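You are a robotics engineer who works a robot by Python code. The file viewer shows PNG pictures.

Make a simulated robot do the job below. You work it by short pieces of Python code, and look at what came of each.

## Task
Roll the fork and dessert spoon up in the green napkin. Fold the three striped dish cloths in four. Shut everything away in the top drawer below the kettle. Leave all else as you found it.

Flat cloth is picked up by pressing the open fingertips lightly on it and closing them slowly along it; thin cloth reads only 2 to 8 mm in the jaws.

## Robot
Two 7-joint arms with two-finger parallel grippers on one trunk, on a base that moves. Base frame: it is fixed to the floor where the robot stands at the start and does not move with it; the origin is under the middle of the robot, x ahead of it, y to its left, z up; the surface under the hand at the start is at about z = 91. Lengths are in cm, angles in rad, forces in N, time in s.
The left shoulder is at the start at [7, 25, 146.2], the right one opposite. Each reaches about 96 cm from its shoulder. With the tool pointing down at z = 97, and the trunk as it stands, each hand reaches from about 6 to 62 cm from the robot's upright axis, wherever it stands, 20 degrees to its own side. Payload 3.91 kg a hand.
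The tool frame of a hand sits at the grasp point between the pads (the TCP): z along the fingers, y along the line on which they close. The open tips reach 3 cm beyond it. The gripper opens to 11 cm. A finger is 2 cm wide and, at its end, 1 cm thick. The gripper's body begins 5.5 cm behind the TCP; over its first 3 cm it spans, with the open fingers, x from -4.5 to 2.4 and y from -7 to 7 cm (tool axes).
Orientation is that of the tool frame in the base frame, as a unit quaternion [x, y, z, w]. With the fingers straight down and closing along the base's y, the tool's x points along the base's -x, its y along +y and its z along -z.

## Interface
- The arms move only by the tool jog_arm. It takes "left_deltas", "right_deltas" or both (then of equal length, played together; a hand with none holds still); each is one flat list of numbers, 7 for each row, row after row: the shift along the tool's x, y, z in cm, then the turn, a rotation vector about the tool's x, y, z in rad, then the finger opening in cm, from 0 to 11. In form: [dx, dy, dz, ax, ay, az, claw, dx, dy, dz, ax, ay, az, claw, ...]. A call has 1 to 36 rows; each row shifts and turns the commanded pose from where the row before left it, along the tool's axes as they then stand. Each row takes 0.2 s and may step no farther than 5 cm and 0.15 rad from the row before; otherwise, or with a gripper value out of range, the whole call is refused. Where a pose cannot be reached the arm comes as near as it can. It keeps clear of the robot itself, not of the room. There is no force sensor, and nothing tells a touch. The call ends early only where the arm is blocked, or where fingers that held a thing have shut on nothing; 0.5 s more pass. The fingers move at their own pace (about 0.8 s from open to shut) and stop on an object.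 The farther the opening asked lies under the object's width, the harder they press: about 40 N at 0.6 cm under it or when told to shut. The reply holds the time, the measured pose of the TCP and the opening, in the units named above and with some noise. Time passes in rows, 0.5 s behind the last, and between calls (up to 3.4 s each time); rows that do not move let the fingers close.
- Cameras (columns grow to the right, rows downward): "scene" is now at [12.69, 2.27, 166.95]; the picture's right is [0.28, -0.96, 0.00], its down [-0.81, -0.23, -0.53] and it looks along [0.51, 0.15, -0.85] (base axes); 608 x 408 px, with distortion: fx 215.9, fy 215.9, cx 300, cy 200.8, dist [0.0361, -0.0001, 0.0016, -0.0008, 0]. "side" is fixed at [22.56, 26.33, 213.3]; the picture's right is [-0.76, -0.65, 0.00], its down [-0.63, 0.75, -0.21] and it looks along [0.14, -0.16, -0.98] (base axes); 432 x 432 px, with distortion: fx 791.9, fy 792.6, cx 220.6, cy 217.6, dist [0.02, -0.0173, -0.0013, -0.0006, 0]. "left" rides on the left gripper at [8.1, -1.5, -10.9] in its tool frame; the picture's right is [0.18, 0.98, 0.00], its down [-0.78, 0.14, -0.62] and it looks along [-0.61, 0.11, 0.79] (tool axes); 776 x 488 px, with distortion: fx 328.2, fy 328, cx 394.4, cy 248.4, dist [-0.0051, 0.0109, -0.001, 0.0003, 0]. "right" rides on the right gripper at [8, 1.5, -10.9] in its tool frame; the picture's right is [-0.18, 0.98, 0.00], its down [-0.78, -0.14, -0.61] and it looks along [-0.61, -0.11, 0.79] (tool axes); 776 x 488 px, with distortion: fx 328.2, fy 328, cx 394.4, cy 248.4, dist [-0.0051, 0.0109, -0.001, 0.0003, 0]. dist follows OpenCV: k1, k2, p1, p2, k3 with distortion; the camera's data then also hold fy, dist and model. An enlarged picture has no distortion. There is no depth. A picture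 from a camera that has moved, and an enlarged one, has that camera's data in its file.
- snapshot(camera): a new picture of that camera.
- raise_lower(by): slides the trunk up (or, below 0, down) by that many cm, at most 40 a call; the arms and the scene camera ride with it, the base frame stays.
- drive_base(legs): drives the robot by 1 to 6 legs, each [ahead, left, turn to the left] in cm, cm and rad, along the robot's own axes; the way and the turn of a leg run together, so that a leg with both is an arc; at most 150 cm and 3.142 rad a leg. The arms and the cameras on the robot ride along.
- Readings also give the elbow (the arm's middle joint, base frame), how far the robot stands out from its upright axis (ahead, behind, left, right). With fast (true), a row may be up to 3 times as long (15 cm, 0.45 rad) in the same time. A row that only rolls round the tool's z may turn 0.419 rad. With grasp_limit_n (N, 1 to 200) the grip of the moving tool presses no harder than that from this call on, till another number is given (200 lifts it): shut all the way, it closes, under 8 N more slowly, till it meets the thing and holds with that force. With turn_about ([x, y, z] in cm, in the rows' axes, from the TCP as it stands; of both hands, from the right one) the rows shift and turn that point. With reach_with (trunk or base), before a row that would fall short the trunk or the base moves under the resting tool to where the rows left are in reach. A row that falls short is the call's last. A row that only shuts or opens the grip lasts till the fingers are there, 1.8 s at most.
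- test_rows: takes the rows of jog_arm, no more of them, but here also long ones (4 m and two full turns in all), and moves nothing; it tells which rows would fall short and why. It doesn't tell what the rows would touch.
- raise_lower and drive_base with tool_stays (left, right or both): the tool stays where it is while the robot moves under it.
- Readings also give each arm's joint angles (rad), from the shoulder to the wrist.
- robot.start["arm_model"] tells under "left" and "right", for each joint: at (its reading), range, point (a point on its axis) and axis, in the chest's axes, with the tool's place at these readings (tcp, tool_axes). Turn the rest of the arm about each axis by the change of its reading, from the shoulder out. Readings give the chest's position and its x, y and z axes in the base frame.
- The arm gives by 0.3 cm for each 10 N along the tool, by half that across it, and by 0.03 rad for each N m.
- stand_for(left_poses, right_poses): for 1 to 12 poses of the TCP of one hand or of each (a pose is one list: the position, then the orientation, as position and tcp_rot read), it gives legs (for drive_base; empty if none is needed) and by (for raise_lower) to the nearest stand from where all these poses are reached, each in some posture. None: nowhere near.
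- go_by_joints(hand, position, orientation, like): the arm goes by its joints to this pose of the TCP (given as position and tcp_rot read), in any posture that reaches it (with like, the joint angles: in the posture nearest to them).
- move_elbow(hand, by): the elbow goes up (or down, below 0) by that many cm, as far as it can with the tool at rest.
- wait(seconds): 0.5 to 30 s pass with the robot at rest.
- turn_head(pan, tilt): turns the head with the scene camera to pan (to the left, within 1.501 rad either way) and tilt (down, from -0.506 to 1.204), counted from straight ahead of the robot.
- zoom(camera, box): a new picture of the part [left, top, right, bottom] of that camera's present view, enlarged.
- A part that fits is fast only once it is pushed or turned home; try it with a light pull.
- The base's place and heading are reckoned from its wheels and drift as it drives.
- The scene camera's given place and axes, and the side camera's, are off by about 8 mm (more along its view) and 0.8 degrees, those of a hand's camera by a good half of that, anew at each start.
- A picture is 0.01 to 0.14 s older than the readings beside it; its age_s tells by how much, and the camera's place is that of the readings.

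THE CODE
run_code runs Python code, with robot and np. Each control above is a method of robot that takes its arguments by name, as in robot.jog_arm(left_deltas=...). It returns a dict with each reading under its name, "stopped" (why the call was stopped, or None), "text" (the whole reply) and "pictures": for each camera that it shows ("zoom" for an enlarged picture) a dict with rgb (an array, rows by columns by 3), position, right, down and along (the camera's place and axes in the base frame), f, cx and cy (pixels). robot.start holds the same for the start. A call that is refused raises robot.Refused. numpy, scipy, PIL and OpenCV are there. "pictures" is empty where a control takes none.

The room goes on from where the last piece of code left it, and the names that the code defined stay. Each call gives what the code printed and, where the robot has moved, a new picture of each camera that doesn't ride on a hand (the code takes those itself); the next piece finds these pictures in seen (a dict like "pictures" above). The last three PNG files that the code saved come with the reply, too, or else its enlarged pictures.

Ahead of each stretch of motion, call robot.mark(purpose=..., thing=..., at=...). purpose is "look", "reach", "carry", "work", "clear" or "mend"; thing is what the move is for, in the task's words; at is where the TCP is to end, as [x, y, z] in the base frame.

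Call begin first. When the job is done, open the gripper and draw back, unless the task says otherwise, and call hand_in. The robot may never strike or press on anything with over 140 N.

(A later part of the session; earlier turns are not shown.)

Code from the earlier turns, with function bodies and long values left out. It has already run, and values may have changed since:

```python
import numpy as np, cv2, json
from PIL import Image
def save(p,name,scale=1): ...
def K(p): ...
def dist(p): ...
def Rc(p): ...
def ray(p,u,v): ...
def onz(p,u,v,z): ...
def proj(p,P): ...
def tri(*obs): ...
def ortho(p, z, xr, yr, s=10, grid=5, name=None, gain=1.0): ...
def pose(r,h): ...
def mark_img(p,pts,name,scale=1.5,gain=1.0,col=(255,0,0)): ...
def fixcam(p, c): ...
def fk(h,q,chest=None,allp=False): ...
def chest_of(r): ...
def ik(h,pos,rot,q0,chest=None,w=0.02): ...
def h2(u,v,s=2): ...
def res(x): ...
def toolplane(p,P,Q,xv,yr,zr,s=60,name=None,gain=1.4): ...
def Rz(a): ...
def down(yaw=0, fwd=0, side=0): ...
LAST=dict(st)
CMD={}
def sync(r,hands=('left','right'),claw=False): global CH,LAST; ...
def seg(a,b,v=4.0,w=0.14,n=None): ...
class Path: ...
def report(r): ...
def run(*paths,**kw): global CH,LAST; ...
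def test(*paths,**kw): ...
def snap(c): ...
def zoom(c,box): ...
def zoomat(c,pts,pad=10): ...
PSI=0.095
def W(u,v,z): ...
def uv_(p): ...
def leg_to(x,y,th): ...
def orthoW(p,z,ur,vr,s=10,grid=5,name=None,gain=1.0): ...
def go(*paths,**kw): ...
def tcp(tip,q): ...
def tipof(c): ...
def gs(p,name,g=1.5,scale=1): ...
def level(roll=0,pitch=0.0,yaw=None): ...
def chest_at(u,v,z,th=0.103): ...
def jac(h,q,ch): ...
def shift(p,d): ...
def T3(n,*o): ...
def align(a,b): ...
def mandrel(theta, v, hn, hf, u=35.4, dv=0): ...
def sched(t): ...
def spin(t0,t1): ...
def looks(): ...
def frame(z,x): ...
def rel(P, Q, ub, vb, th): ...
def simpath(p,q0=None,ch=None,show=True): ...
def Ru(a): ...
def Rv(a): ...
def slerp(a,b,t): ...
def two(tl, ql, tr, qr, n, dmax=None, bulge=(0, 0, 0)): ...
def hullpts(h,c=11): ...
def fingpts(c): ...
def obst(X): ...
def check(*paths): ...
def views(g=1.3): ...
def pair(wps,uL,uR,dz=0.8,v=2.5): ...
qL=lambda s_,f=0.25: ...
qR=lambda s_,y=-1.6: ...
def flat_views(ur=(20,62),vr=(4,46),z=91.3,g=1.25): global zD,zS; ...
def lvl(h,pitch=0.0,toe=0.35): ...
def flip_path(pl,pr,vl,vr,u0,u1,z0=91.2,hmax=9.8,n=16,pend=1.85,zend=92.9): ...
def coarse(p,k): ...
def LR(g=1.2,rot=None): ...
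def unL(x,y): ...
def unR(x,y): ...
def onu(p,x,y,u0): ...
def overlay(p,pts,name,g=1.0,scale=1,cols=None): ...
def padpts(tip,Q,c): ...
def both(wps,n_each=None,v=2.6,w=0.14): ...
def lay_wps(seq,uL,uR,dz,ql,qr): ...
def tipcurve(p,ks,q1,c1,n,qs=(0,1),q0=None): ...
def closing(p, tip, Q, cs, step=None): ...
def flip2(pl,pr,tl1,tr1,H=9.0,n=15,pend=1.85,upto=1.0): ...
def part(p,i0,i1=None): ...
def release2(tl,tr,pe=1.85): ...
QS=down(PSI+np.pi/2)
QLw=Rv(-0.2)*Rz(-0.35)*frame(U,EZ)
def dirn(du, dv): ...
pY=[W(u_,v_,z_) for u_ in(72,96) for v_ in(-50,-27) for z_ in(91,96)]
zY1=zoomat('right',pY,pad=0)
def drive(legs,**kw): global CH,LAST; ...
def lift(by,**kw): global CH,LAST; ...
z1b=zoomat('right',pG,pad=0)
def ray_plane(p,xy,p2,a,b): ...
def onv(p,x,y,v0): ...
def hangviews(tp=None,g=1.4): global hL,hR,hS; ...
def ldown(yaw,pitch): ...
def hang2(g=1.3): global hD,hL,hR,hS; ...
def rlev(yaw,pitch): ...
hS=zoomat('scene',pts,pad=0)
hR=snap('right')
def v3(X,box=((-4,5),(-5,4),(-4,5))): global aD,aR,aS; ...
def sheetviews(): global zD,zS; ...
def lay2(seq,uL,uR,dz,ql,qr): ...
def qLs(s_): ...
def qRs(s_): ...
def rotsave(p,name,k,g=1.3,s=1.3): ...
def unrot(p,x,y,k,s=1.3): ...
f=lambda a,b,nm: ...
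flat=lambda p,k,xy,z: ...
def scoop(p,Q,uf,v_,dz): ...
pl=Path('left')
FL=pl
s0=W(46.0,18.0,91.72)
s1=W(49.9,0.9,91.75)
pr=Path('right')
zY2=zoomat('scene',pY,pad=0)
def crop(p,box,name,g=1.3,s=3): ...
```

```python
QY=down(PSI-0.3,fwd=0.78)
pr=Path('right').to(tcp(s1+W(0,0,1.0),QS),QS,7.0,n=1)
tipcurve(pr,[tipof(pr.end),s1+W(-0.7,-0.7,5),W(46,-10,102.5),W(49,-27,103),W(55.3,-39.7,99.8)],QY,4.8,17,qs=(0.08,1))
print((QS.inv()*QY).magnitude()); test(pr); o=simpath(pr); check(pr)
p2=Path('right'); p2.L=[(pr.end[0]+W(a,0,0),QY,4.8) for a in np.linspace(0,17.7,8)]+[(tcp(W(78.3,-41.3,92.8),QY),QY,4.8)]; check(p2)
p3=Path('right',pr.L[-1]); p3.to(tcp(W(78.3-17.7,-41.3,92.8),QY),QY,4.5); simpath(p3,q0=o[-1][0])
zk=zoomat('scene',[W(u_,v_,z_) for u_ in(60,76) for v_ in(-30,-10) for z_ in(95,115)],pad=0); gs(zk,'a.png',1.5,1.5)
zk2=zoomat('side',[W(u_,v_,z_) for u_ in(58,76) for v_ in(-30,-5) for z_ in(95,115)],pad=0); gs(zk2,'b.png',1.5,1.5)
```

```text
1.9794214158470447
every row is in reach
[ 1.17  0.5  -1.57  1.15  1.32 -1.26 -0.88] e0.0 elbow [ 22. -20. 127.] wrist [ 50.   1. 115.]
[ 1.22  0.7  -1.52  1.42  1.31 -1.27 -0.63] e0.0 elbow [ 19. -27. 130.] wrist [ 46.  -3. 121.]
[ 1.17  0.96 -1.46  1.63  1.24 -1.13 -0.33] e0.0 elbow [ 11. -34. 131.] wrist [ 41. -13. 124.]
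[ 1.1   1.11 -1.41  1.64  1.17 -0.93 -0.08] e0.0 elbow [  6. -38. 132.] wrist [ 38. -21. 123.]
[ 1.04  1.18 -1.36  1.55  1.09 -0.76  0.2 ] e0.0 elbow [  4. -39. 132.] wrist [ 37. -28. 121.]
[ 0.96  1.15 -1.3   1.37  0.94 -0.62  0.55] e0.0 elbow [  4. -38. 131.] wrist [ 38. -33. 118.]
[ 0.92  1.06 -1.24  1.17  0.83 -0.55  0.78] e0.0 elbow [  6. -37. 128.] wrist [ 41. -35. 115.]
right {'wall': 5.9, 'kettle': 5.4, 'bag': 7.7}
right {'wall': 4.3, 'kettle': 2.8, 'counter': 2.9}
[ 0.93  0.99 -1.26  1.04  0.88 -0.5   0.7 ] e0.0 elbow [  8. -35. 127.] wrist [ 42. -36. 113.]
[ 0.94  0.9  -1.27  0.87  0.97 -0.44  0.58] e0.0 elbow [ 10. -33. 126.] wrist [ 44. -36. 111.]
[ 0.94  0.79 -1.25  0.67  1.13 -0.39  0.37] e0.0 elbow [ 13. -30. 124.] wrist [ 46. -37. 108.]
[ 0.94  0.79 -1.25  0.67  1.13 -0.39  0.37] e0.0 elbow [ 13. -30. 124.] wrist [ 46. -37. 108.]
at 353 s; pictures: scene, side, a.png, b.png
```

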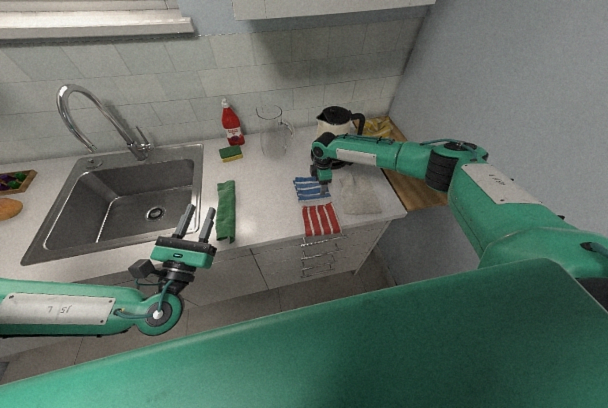

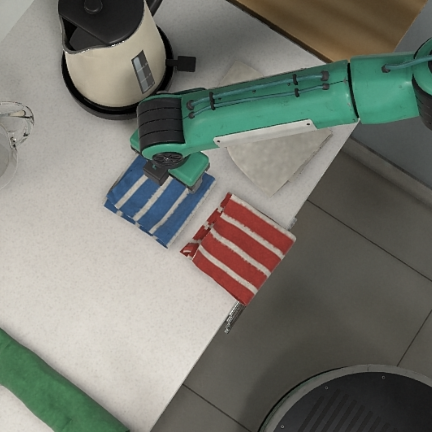

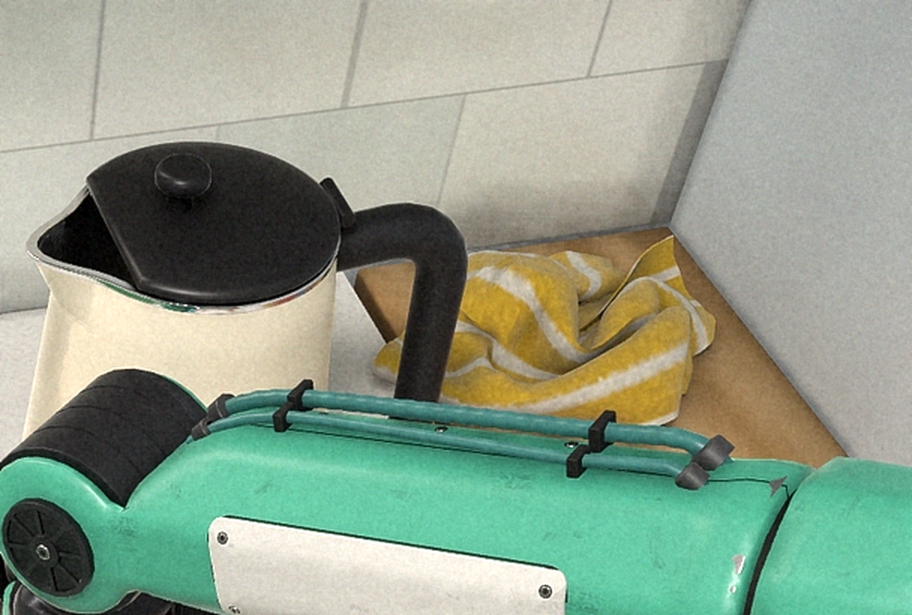

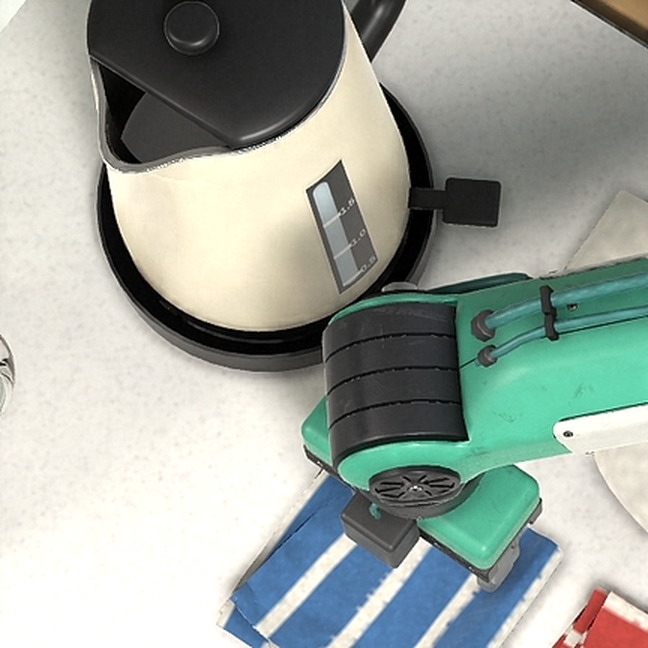

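```python
print('handle',[uv_(onu(zk,*h2(467,262,1.5),u0)).round(1) for u0 in(66,68,70)])
robot.mark(purpose='reach',thing='yellow striped dish cloth',at=list(tcp(W(78.3,-41.3,92.8),QY)))
r=go(pr)
r=drive([[17.7,0,0]])
print(uv_(tipof(CMD['right'])),r['stands out'])
yR=zoomat('right',[W(u_,v_,z_) for u_ in(74,90) for v_ in(-49,-30) for z_ in(91,96)],pad=0); gs(yR,'a.png',1.6,1.4)
yS=zoomat('scene',[W(u_,v_,z_) for u_ in(62,90) for v_ in(-51,-22) for z_ in(91,108)],pad=0); gs(yS,'b.png',1.6,1.8)
```

```text
handle [array([ 66. , -20.3, 109.5]), array([ 68. , -21.5, 108. ]), array([ 70. , -22.6, 106.6])]
left pos [ 20.59  40.92 118.38] err [ 0.16 -0.23 -0.06] rot err 0.004 grip 3.86 q [1.258, 0.904, -2.29, 2.4, -1.154, -1.515, -1.199] elbow [4.39, 78.78, 131.4]
right pos [ 56.76 -33.93 101.66] err [ 0.01 -0.08 -0.27] rot err 0.004 grip 4.97 q [0.93, 1.079, -1.269, 1.19, 0.827, -0.548, 0.799] elbow [9.12, -36.21, 128.69]
t 357.3 stopped None base [-20.71, 20.53, 0.107] chest [-20.36, 20.25, 140.55]
left pos [ 38.09  42.82 118.38] err [0. 0. 0.] rot err 0.000 grip 3.86 q [1.258, 0.904, -2.292, 2.402, -1.154, -1.515, -1.199] elbow [21.9, 80.7, 131.4]
right pos [ 74.35 -31.96 101.68] err [0. 0. 0.] rot err 0.000 grip 4.97 q [0.93, 1.08, -1.267, 1.194, 0.827, -0.548, 0.801] elbow [26.71, -34.4, 128.82]
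t 359.6 stopped None base [-3.32, 21.91, 0.113] chest [-2.81, 22.08, 140.54]
[ 72.99286231 -39.49473187  99.5425331 ] [75.0, 29.0, 64.0, 67.0]
at 360 s; pictures: scene, side, a.png, b.png
```

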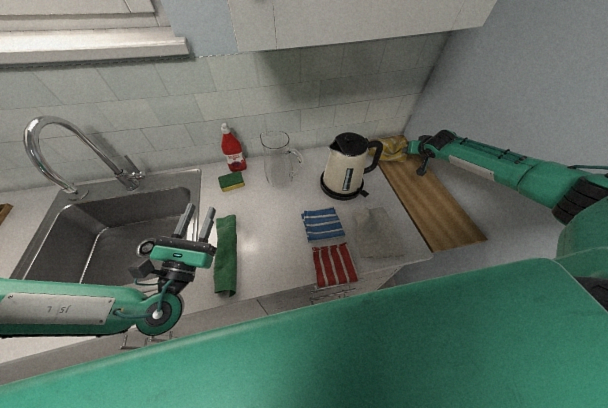

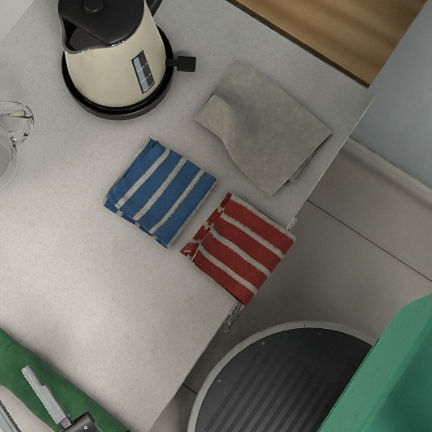

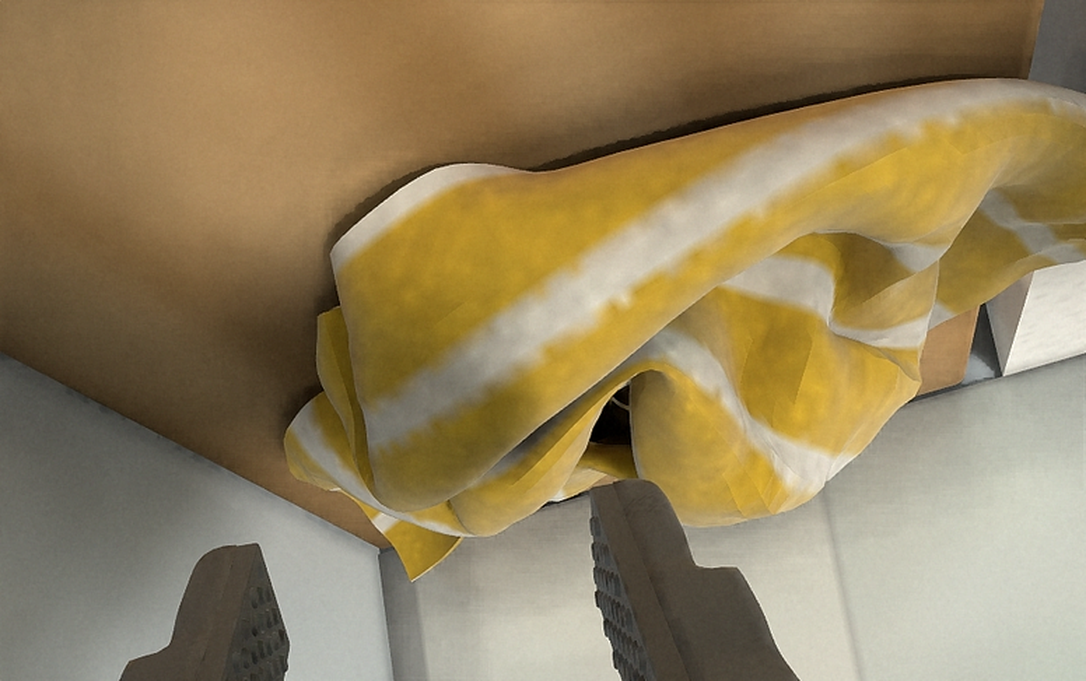

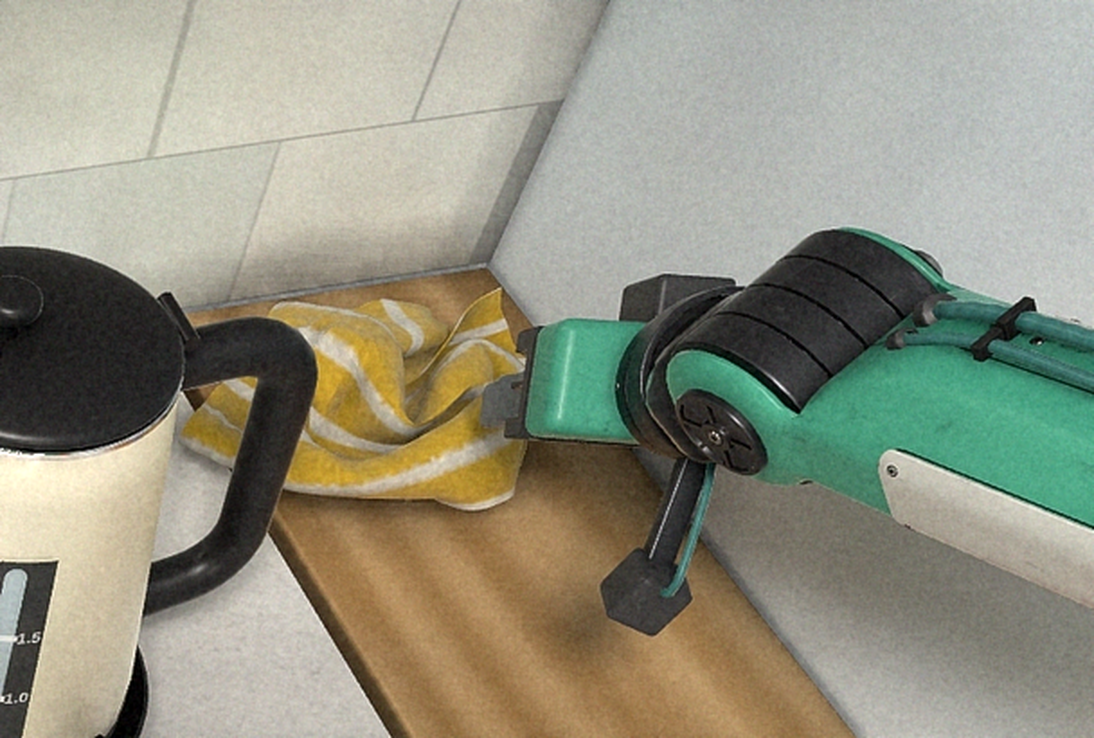

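```python
T3('low end',(yR,*h2(333,252,1.4)),(zY1,*h2(601,291,1.4)))
T3('stripe end',(yR,*h2(368,425,1.4)),(zY1,*h2(497,286,1.4)))
T3('low end s',(yR,*h2(333,252,1.4)),(yS,*h2(513,493,1.8)))
T3('2nd fold',(yR,*h2(319,315,1.4)),(zY1,*h2(565,263,1.4)))
for zz in(90.4,91,91.5): print('wall',[uv_(onz(yR,*h2(x,y,1.4),zz)).round(1) for x,y in[(5,358),(200,456),(380,548)]])
tY=W(78.6,-41.0,93.0)
overlay(yR,padpts(tY,QY,4.8)+padpts(tY,QY,0.3),'a.png',1.6,1.4)
```

```text
low end [ 75.6 -41.7  91.7] [0.01, 0.01]
stripe end [ 77.7 -42.4  94.4] [0.02, 0.02]
low end s [ 74.9 -41.2  91.7] [0.48, 0.48]
2nd fold [ 76.8 -42.8  92. ] [0.1, 0.1]
wall [array([ 76.2, -51.2,  90.4]), array([ 83.9, -51. ,  90.4]), array([ 96.5, -50.8,  90.4])]
wall [array([ 75.4, -50.5,  91. ]), array([ 82.8, -50.3,  91. ]), array([ 94.9, -50.1,  91. ])]
wall [array([ 74.8, -49.8,  91.5]), array([ 81.9, -49.7,  91.5]), array([ 93.5, -49.4,  91.5])]
at 360 s; pictures: a.png
```

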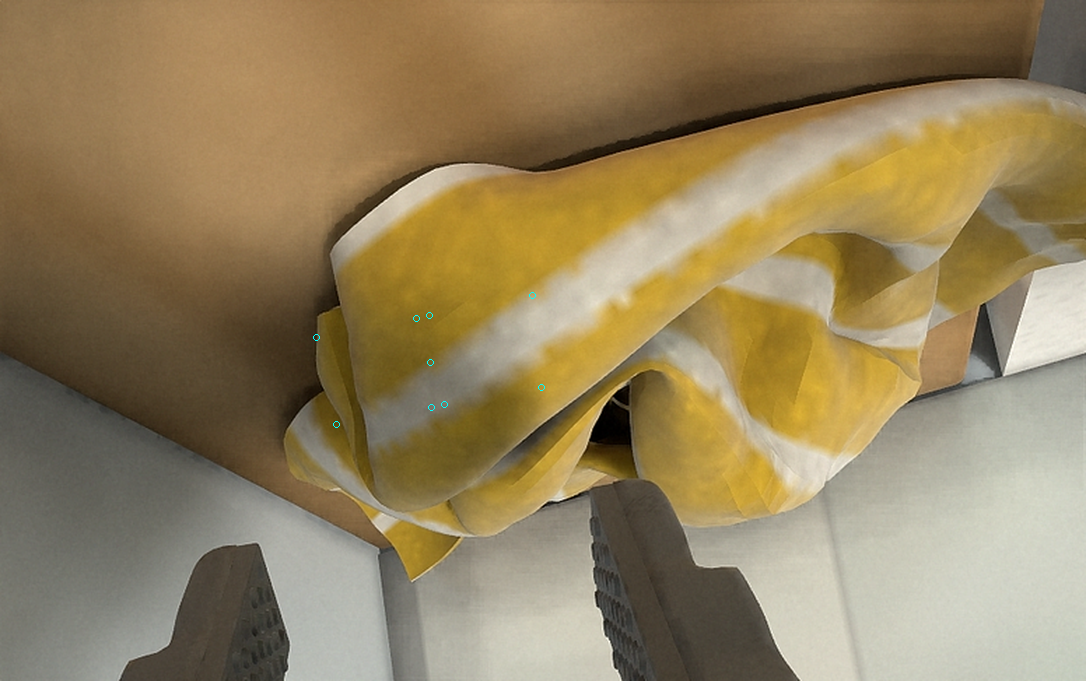

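```python
tY=W(79.0,-41.0,93.6)
pr=Path('right').to(tcp(tY-QY.apply([0,0,1.5]),QY),QY,4.8,v=2.4).to(tcp(tY,QY),QY,4.6,v=0.8)
closing(pr,tY,QY,[3.6,2.6,1.6,0.6,0,0,0])
check(pr); simpath(pr,show=False)[-1]
r=go(pr)
gs(zoom('right',[250,40,550,260]),'a.png',1.8,1.4)
```

```text
right {'wall': 4.6, 'kettle': 3.0, 'counter': 3.6}
left pos [ 38.08  42.85 118.37] err [-0.01  0.03 -0.01] rot err 0.000 grip 3.86 q [1.258, 0.906, -2.292, 2.402, -1.154, -1.515, -1.199] elbow [21.9, 80.7, 131.4]
right pos [ 80.46 -32.88  95.66] err [ 0.07 -0.    0.  ] rot err 0.004 grip 0.34 q [0.969, 0.808, -1.281, 0.691, 1.133, -0.396, 0.389] elbow [33.31, -26.8, 124.59]
t 362.2 stopped None base [-3.33, 21.91, 0.113] chest [-2.82, 22.11, 140.54]
at 362 s; pictures: scene, side, a.png
```

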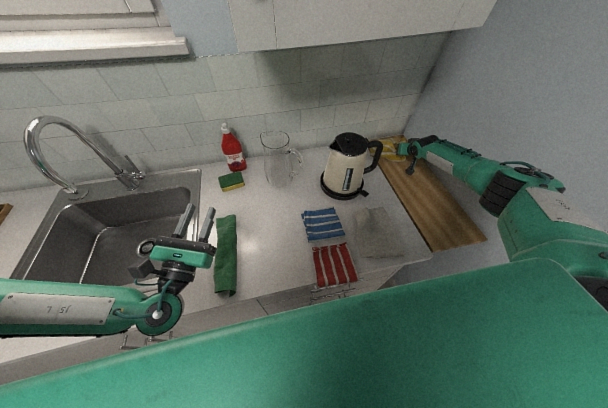

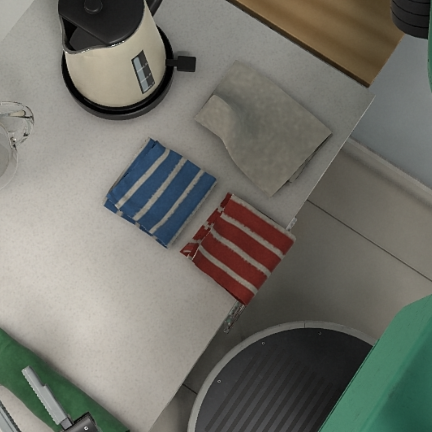

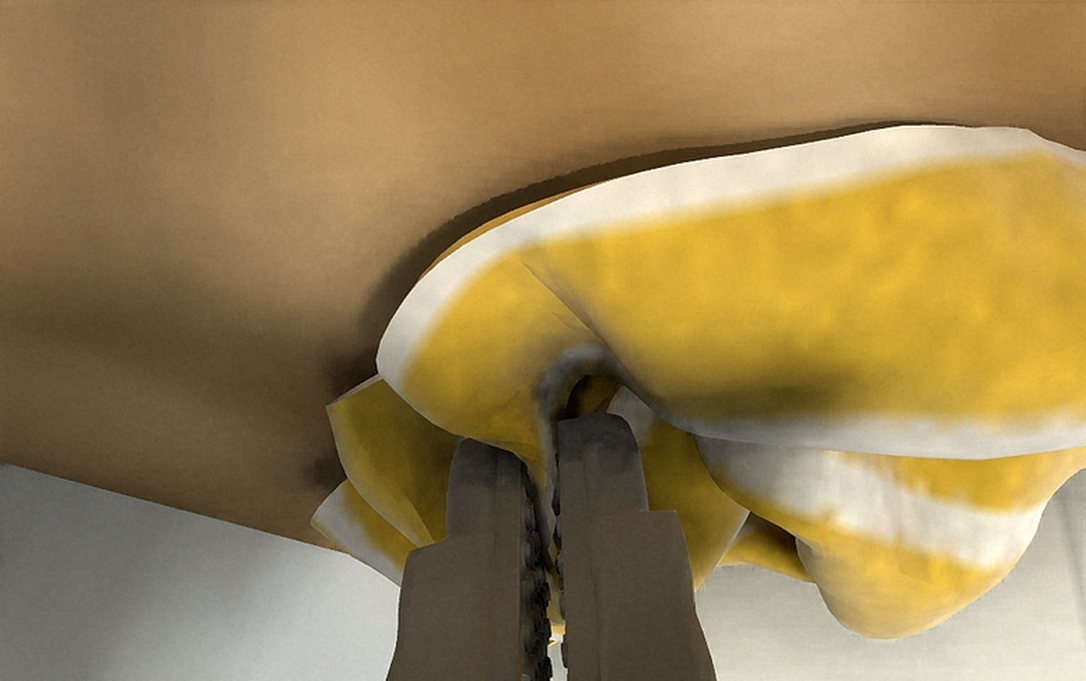

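```python
pr=Path('right').to(tcp(tY+W(-0.3,0.1,1.8),QY),QY,0,n=1)
tipcurve(pr,[tipof(pr.end),W(78.3,-40,104),W(77.5,-38.5,120)],QY,0,8)
simpath(pr); check(pr)
robot.mark(purpose='carry',thing='yellow striped dish cloth',at=list(W(44,16,129)))
r=go(pr); print(r['stands out'])
hangviews()
```

```text
[ 0.98  0.84 -1.28  0.76  1.08 -0.43  0.46] e0.0 elbow [ 30. -31. 125.] wrist [ 64. -36. 111.]
[ 1.01  0.9  -1.28  0.87  1.02 -0.5   0.53] e0.0 elbow [ 29. -33. 127.] wrist [ 64. -36. 114.]
[ 1.04  0.94 -1.27  0.96  0.99 -0.56  0.57] e0.0 elbow [ 28. -34. 128.] wrist [ 64. -36. 117.]
[ 1.07  0.98 -1.27  1.03  0.98 -0.62  0.59] e0.0 elbow [ 28. -35. 130.] wrist [ 63. -35. 120.]
[ 1.1   1.02 -1.26  1.09  0.98 -0.68  0.6 ] e0.0 elbow [ 27. -36. 131.] wrist [ 63. -35. 123.]
[ 1.14  1.04 -1.25  1.15  0.98 -0.73  0.6 ] e0.0 elbow [ 27. -36. 132.] wrist [ 63. -35. 126.]
[ 1.18  1.06 -1.24  1.19  0.99 -0.79  0.6 ] e0.0 elbow [ 26. -37. 133.] wrist [ 63. -34. 129.]
[ 1.22  1.08 -1.23  1.22  1.   -0.85  0.59] e0.0 elbow [ 26. -37. 134.] wrist [ 63. -34. 133.]
[ 1.26  1.09 -1.21  1.25  1.02 -0.91  0.58] e0.0 elbow [ 26. -37. 135.] wrist [ 63. -34. 136.]
[ 1.26  1.09 -1.21  1.25  1.02 -0.91  0.58] e0.0 elbow [ 26. -37. 135.] wrist [ 63. -34. 136.]
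right {'cupb': 1.5, 'wall': 4.7, 'kettle': 3.0, 'counter': 5.5}
left pos [ 38.05  42.84 118.37] err [-0.04  0.02 -0.01] rot err 0.000 grip 3.86 q [1.258, 0.906, -2.29, 2.402, -1.154, -1.515, -1.199] elbow [21.91, 80.71, 131.31]
right pos [ 78.7  -30.6  122.19] err [-0.04 -0.05  0.06] rot err 0.005 grip 0.34 q [1.267, 1.107, -1.225, 1.264, 1.03, -0.906, 0.574] elbow [28.81, -34.7, 135.29]
t 364.5 stopped None base [-3.33, 21.91, 0.113] chest [-2.86, 22.1, 140.51]
[79.0, 29.0, 64.0, 67.0]
at 365 s; pictures: scene, side, a.png, b.png, c.png
```

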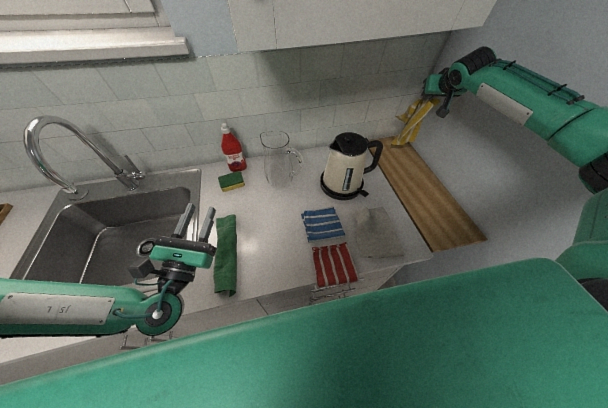

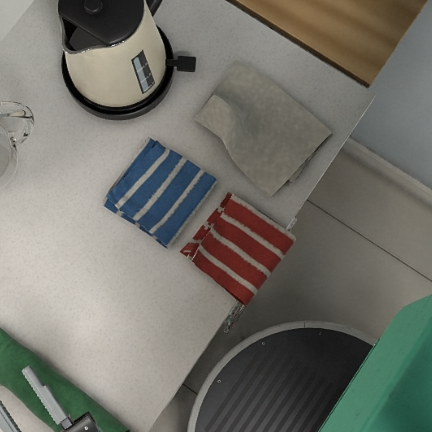

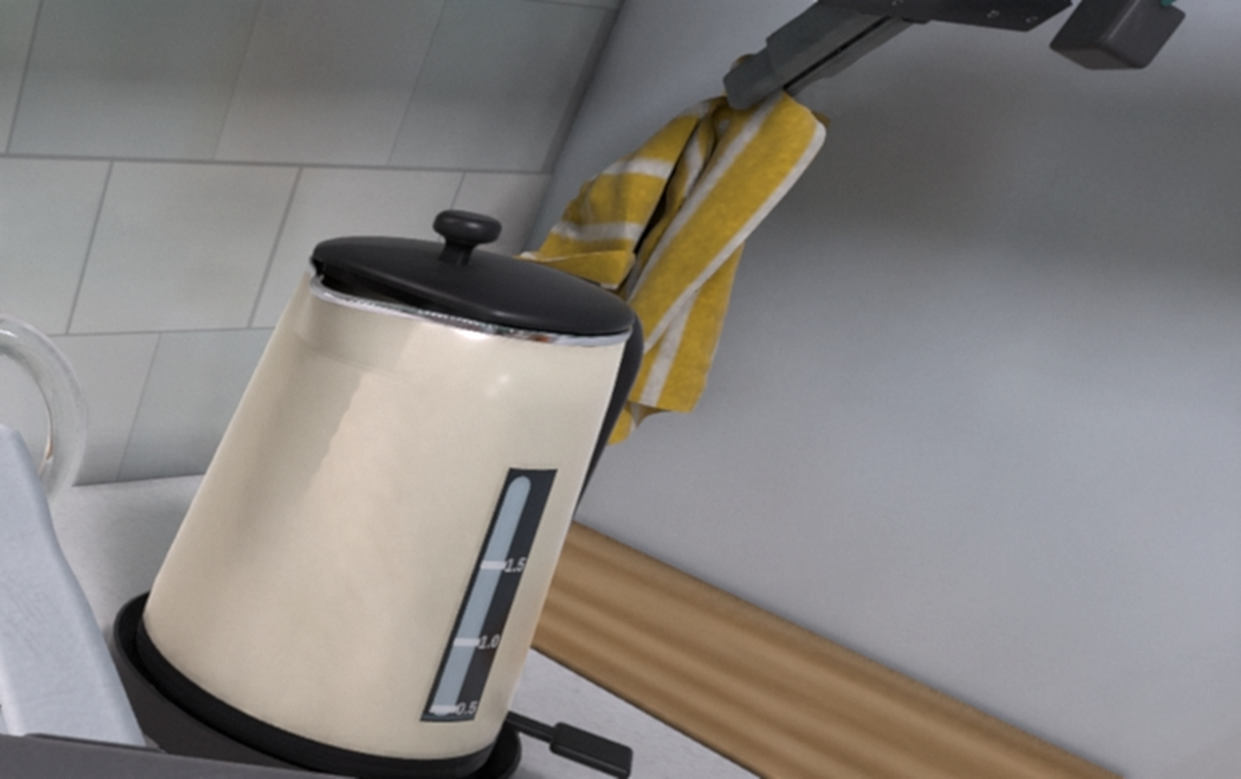

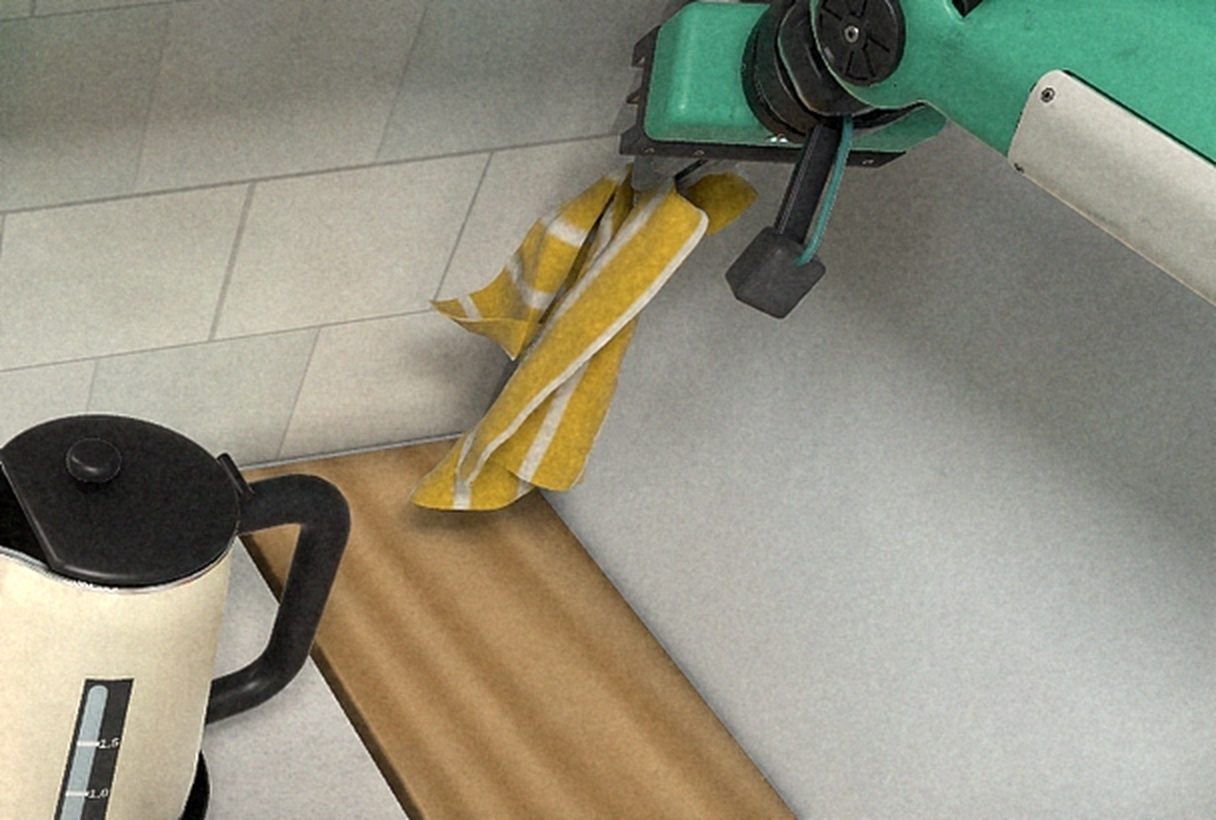

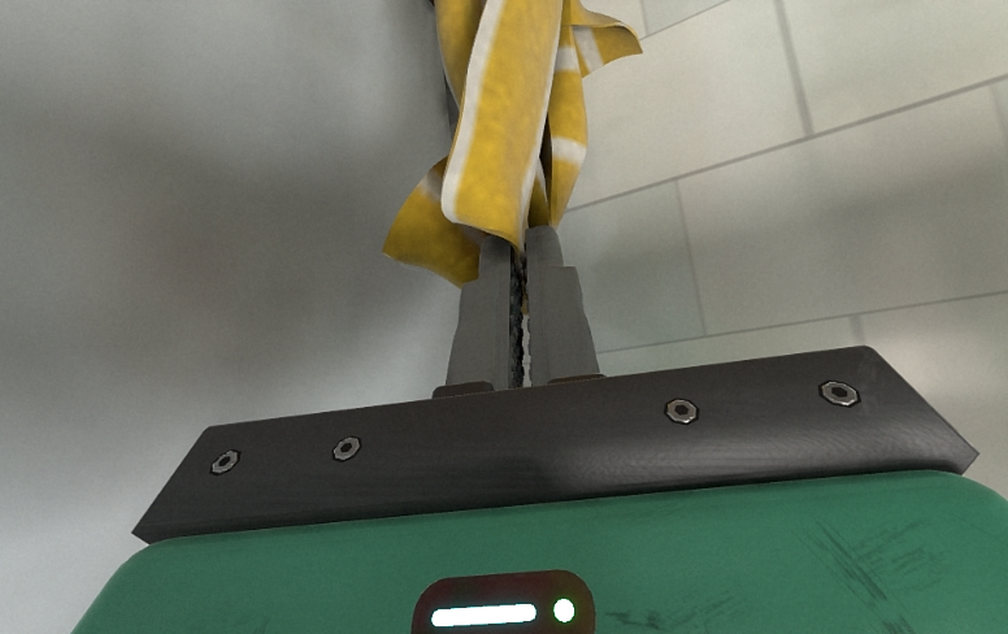

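```python
tp=tipof(CMD['right'])
C=T3('corner',(hS,*h2(432,301,2)),(hR,*h2(641,53,1.3))); print('rel',uv_(C-tp).round(1))
r=drive([leg_to(-20.8,20.6,0.105)])
print(uv_(tipof(CMD['right'])),uv_(tipof(CMD['left'])))
hangviews()
```

```text
corner [ 85.  -33.7 108.5] [0.43, 0.43]
rel [  7.5   4.8 -11.5]
left pos [ 20.67  41.17 118.37] err [0. 0. 0.] rot err 0.000 grip 3.86 q [1.258, 0.906, -2.29, 2.4, -1.152, -1.513, -1.199] elbow [4.71, 79.2, 131.39]
right pos [ 60.78 -32.55 122.15] err [0. 0. 0.] rot err 0.000 grip 0.34 q [1.265, 1.105, -1.225, 1.262, 1.031, -0.904, 0.574] elbow [10.91, -36.21, 135.3]
t 369.3 stopped None base [-21.07, 20.83, 0.102] chest [-20.45, 20.74, 140.51]
[ 59.42640978 -38.79907741 120.01219832] [ 27.24520013  37.99922425 118.93179928]
at 370 s; pictures: scene, side, a.png, b.png, c.png
```

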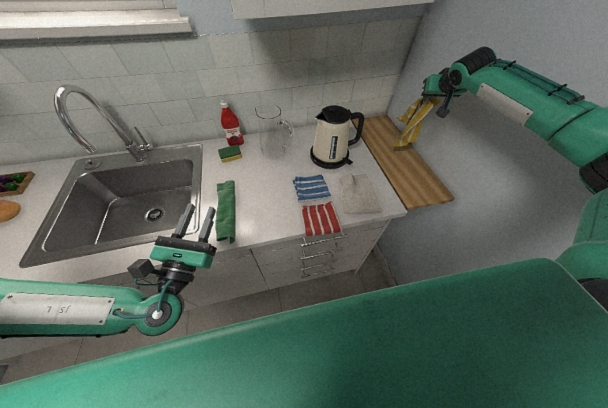

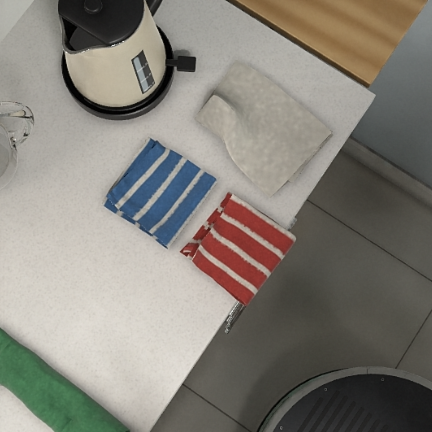

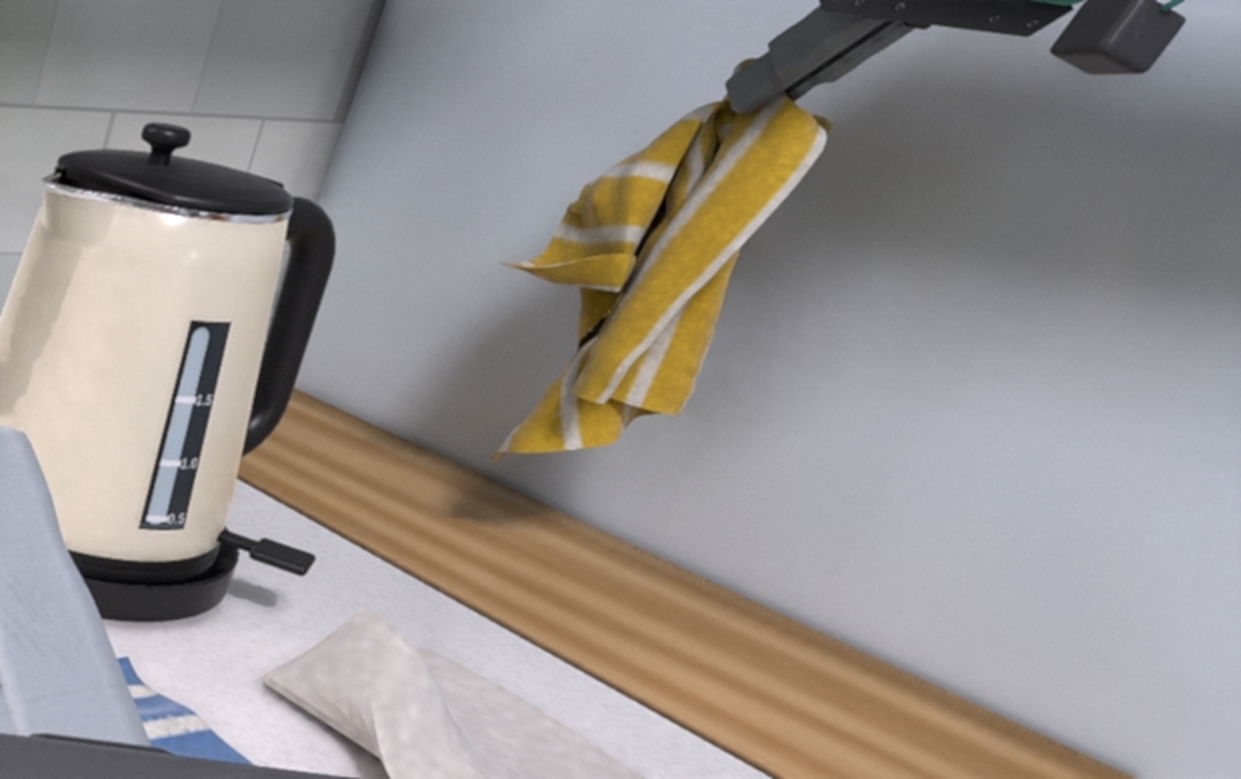

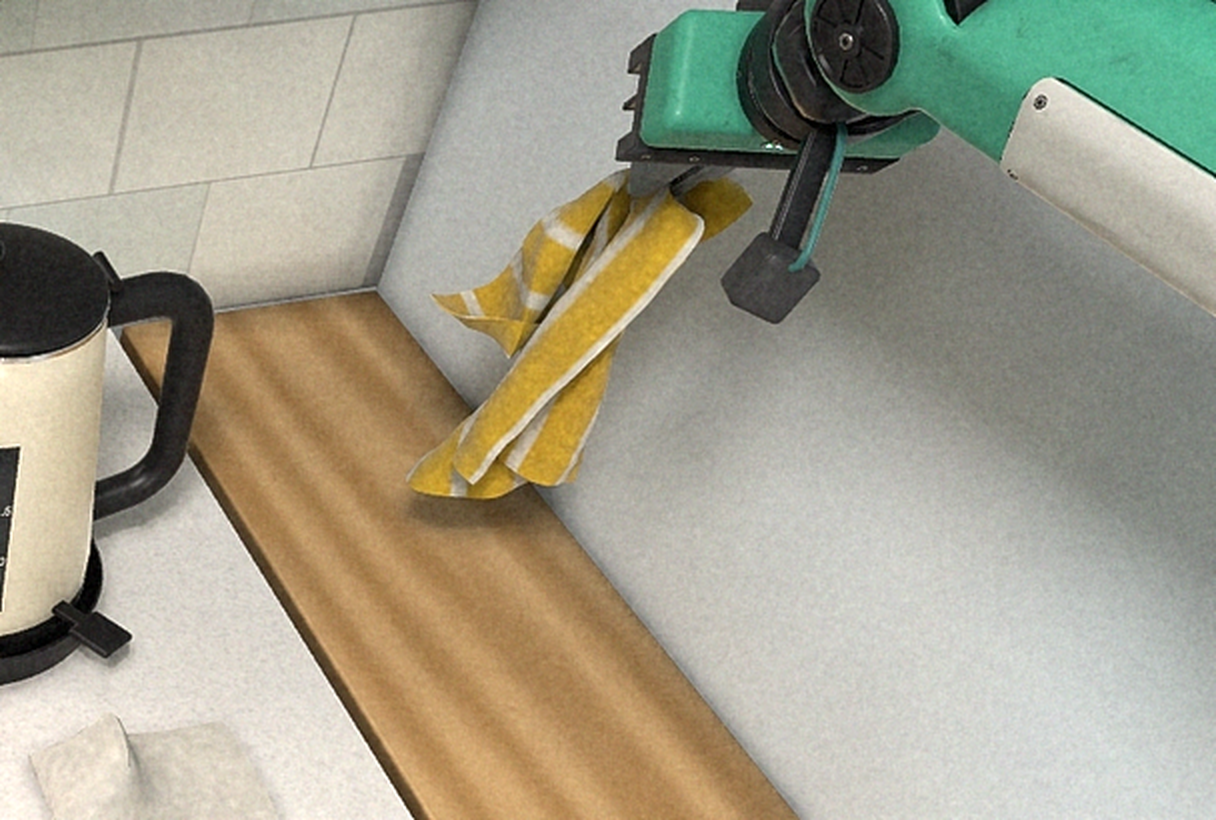

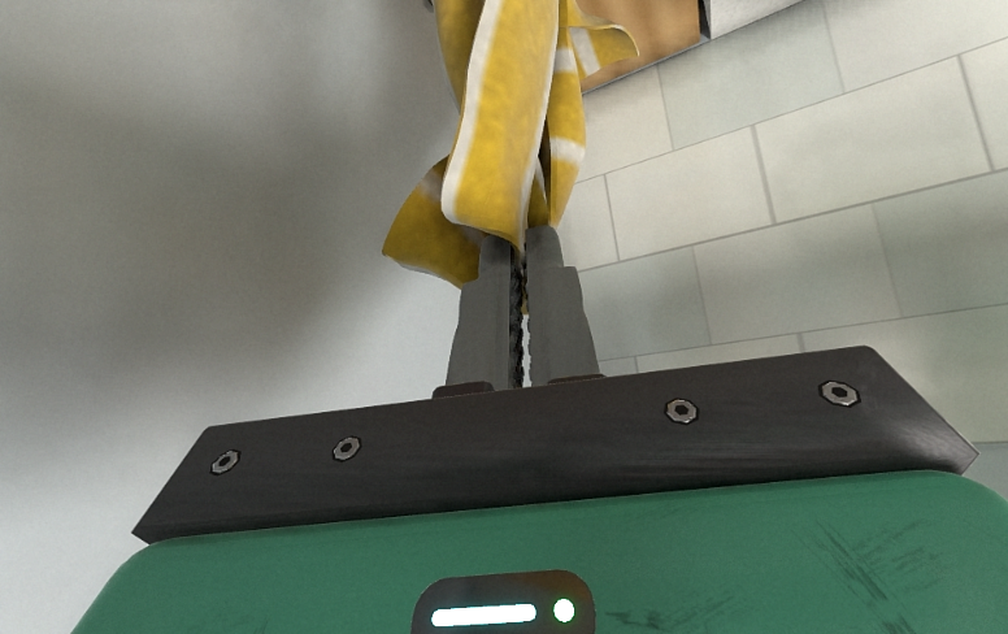

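```python
import inspect
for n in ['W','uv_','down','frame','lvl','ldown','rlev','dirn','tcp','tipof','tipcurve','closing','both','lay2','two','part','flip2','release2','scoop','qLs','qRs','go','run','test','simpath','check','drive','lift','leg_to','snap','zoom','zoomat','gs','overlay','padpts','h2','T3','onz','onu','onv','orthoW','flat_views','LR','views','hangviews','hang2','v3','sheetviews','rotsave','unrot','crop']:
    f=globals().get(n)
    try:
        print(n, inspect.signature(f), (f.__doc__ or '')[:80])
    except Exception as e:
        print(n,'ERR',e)
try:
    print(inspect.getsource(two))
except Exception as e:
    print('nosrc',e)
print([m for m in dir(Path) if not m.startswith('_')])
print(LAST.keys() if hasattr(LAST,'keys') else type(LAST))
hangviews()
```

```text
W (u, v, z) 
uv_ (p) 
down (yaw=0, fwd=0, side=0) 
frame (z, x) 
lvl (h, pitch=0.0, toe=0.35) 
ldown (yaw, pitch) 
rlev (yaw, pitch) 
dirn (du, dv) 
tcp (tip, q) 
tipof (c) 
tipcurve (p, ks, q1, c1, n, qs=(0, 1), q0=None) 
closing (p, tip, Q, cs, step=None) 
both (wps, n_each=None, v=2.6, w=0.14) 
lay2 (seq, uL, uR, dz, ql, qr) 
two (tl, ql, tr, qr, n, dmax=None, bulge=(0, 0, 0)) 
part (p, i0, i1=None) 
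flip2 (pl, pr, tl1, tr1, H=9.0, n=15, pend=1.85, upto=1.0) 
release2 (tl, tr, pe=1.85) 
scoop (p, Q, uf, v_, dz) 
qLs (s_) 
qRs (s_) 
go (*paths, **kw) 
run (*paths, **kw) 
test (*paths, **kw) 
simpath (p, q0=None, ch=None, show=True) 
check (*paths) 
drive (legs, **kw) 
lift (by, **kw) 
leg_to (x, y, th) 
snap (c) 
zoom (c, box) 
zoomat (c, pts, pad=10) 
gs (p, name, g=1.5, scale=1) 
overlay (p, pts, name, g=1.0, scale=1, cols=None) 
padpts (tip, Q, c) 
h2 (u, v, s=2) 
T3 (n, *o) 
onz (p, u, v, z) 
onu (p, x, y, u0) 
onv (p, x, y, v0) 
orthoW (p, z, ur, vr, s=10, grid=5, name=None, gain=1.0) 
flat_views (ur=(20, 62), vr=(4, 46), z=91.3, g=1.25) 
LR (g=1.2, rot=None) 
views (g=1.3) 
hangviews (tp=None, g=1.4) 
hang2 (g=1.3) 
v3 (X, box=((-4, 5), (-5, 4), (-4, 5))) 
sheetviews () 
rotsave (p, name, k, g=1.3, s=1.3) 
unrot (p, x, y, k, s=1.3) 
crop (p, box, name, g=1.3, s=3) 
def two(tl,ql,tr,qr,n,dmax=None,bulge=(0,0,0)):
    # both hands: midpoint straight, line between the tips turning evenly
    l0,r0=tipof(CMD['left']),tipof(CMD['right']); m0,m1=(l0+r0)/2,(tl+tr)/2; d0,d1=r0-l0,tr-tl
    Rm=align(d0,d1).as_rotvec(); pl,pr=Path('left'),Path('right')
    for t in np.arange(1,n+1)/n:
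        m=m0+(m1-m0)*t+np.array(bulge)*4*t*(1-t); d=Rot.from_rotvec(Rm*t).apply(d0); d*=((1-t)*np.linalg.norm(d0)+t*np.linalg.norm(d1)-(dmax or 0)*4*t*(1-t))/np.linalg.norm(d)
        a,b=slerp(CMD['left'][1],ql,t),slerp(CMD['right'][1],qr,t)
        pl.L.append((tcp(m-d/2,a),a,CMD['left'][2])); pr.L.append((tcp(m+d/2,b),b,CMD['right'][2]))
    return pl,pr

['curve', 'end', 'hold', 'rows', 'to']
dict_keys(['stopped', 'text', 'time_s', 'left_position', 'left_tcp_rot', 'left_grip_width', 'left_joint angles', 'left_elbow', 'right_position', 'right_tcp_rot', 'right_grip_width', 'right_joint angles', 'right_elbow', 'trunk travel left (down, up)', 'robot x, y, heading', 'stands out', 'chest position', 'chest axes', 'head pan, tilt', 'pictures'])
at 373 s; pictures: a.png, b.png, c.png
```

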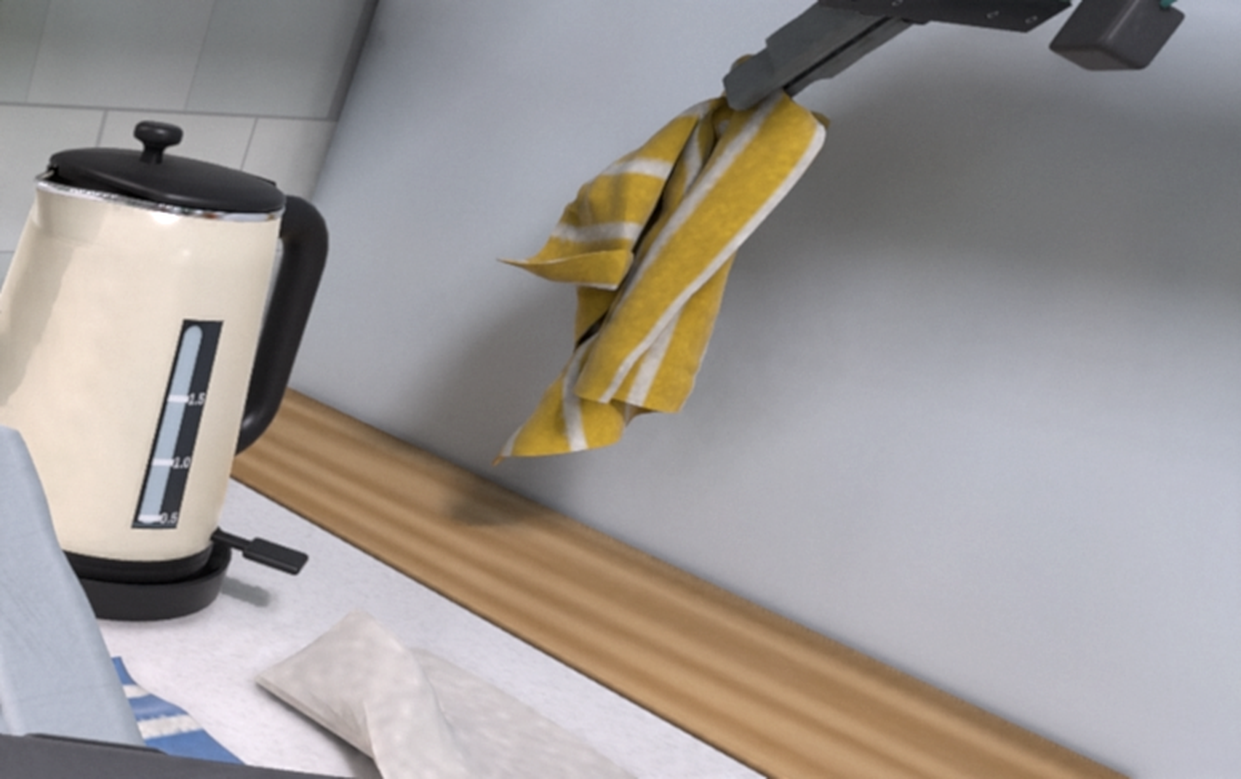

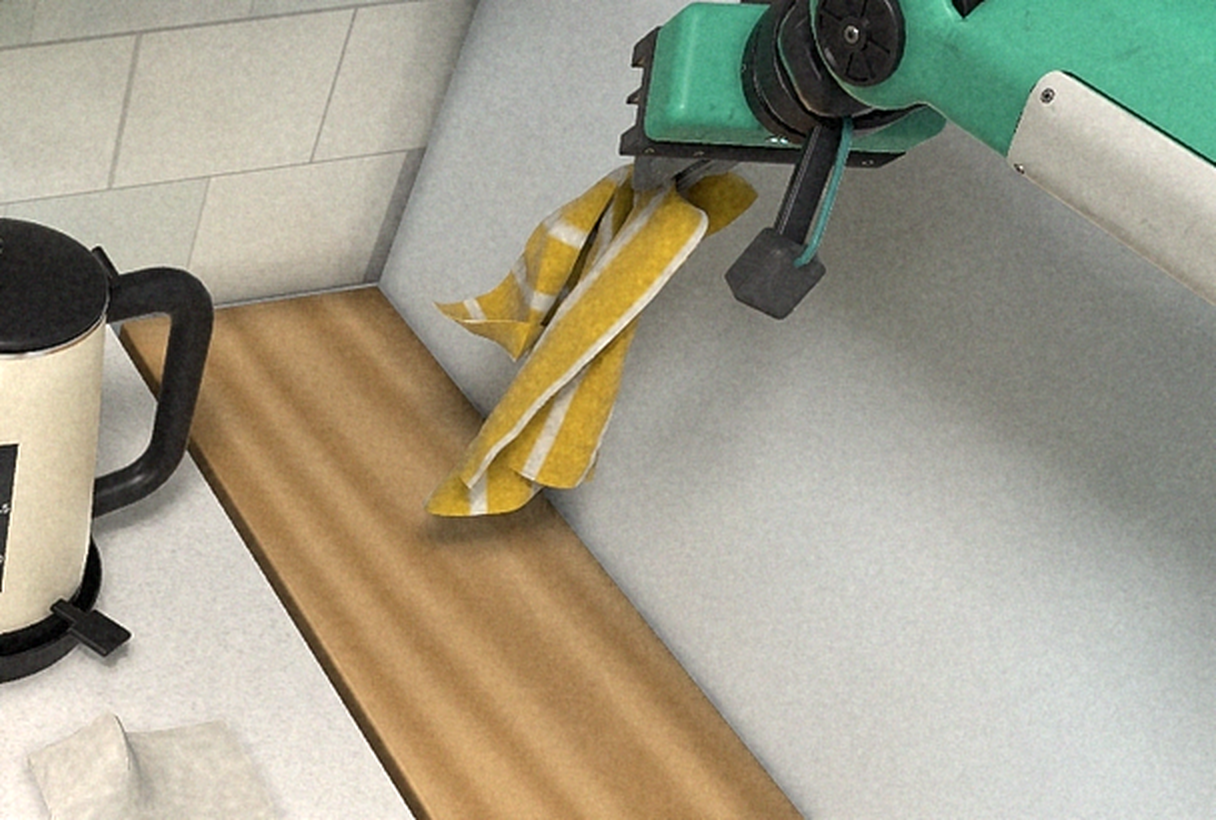

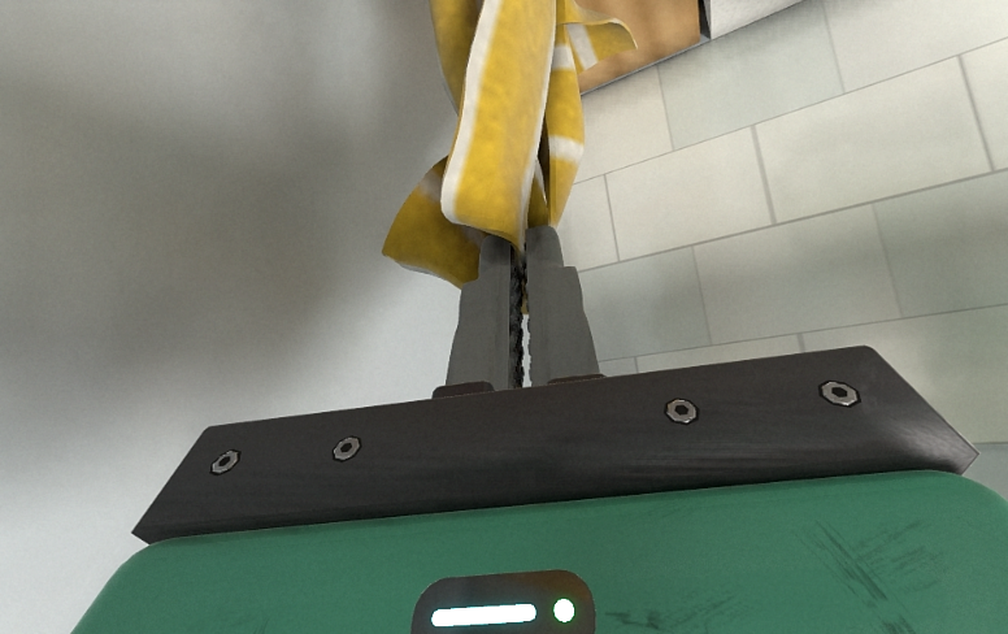

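```python
for k in LAST:
    if k not in('pictures','text'): print(k,LAST[k])
print(uv_(tipof(CMD['left'])),uv_(tipof(CMD['right'])))
```

```text
stopped None
time_s 369.3
left_position [20.67, 41.17, 118.37]
left_tcp_rot [0.629, -0.104, 0.767, 0.074]
left_grip_width 3.86
left_joint angles [1.258, 0.906, -2.29, 2.4, -1.152, -1.513, -1.199]
left_elbow [4.71, 79.2, 131.39]
right_position [60.78, -32.55, 122.15]
right_tcp_rot [0.098, 0.92, -0.039, 0.377]
right_grip_width 0.34
right_joint angles [1.265, 1.105, -1.225, 1.262, 1.031, -0.904, 0.574]
right_elbow [10.91, -36.21, 135.3]
trunk travel left (down, up) [-84.0, 10.0]
robot x, y, heading [-21.07, 20.83, 0.102]
stands out [79.0, 29.0, 64.0, 67.0]
chest position [-20.45, 20.74, 140.51]
chest axes [[0.9951, 0.099, -0.0029], [-0.099, 0.9951, 0.0008], [0.0029, -0.0005, 1.0]]
head pan, tilt [-0.201, 0.951]
[ 27.24520013  37.99922425 118.93179928] [ 59.42640978 -38.79907741 120.01219832]
at 373 s; pictures: none, as the robot has not moved
```

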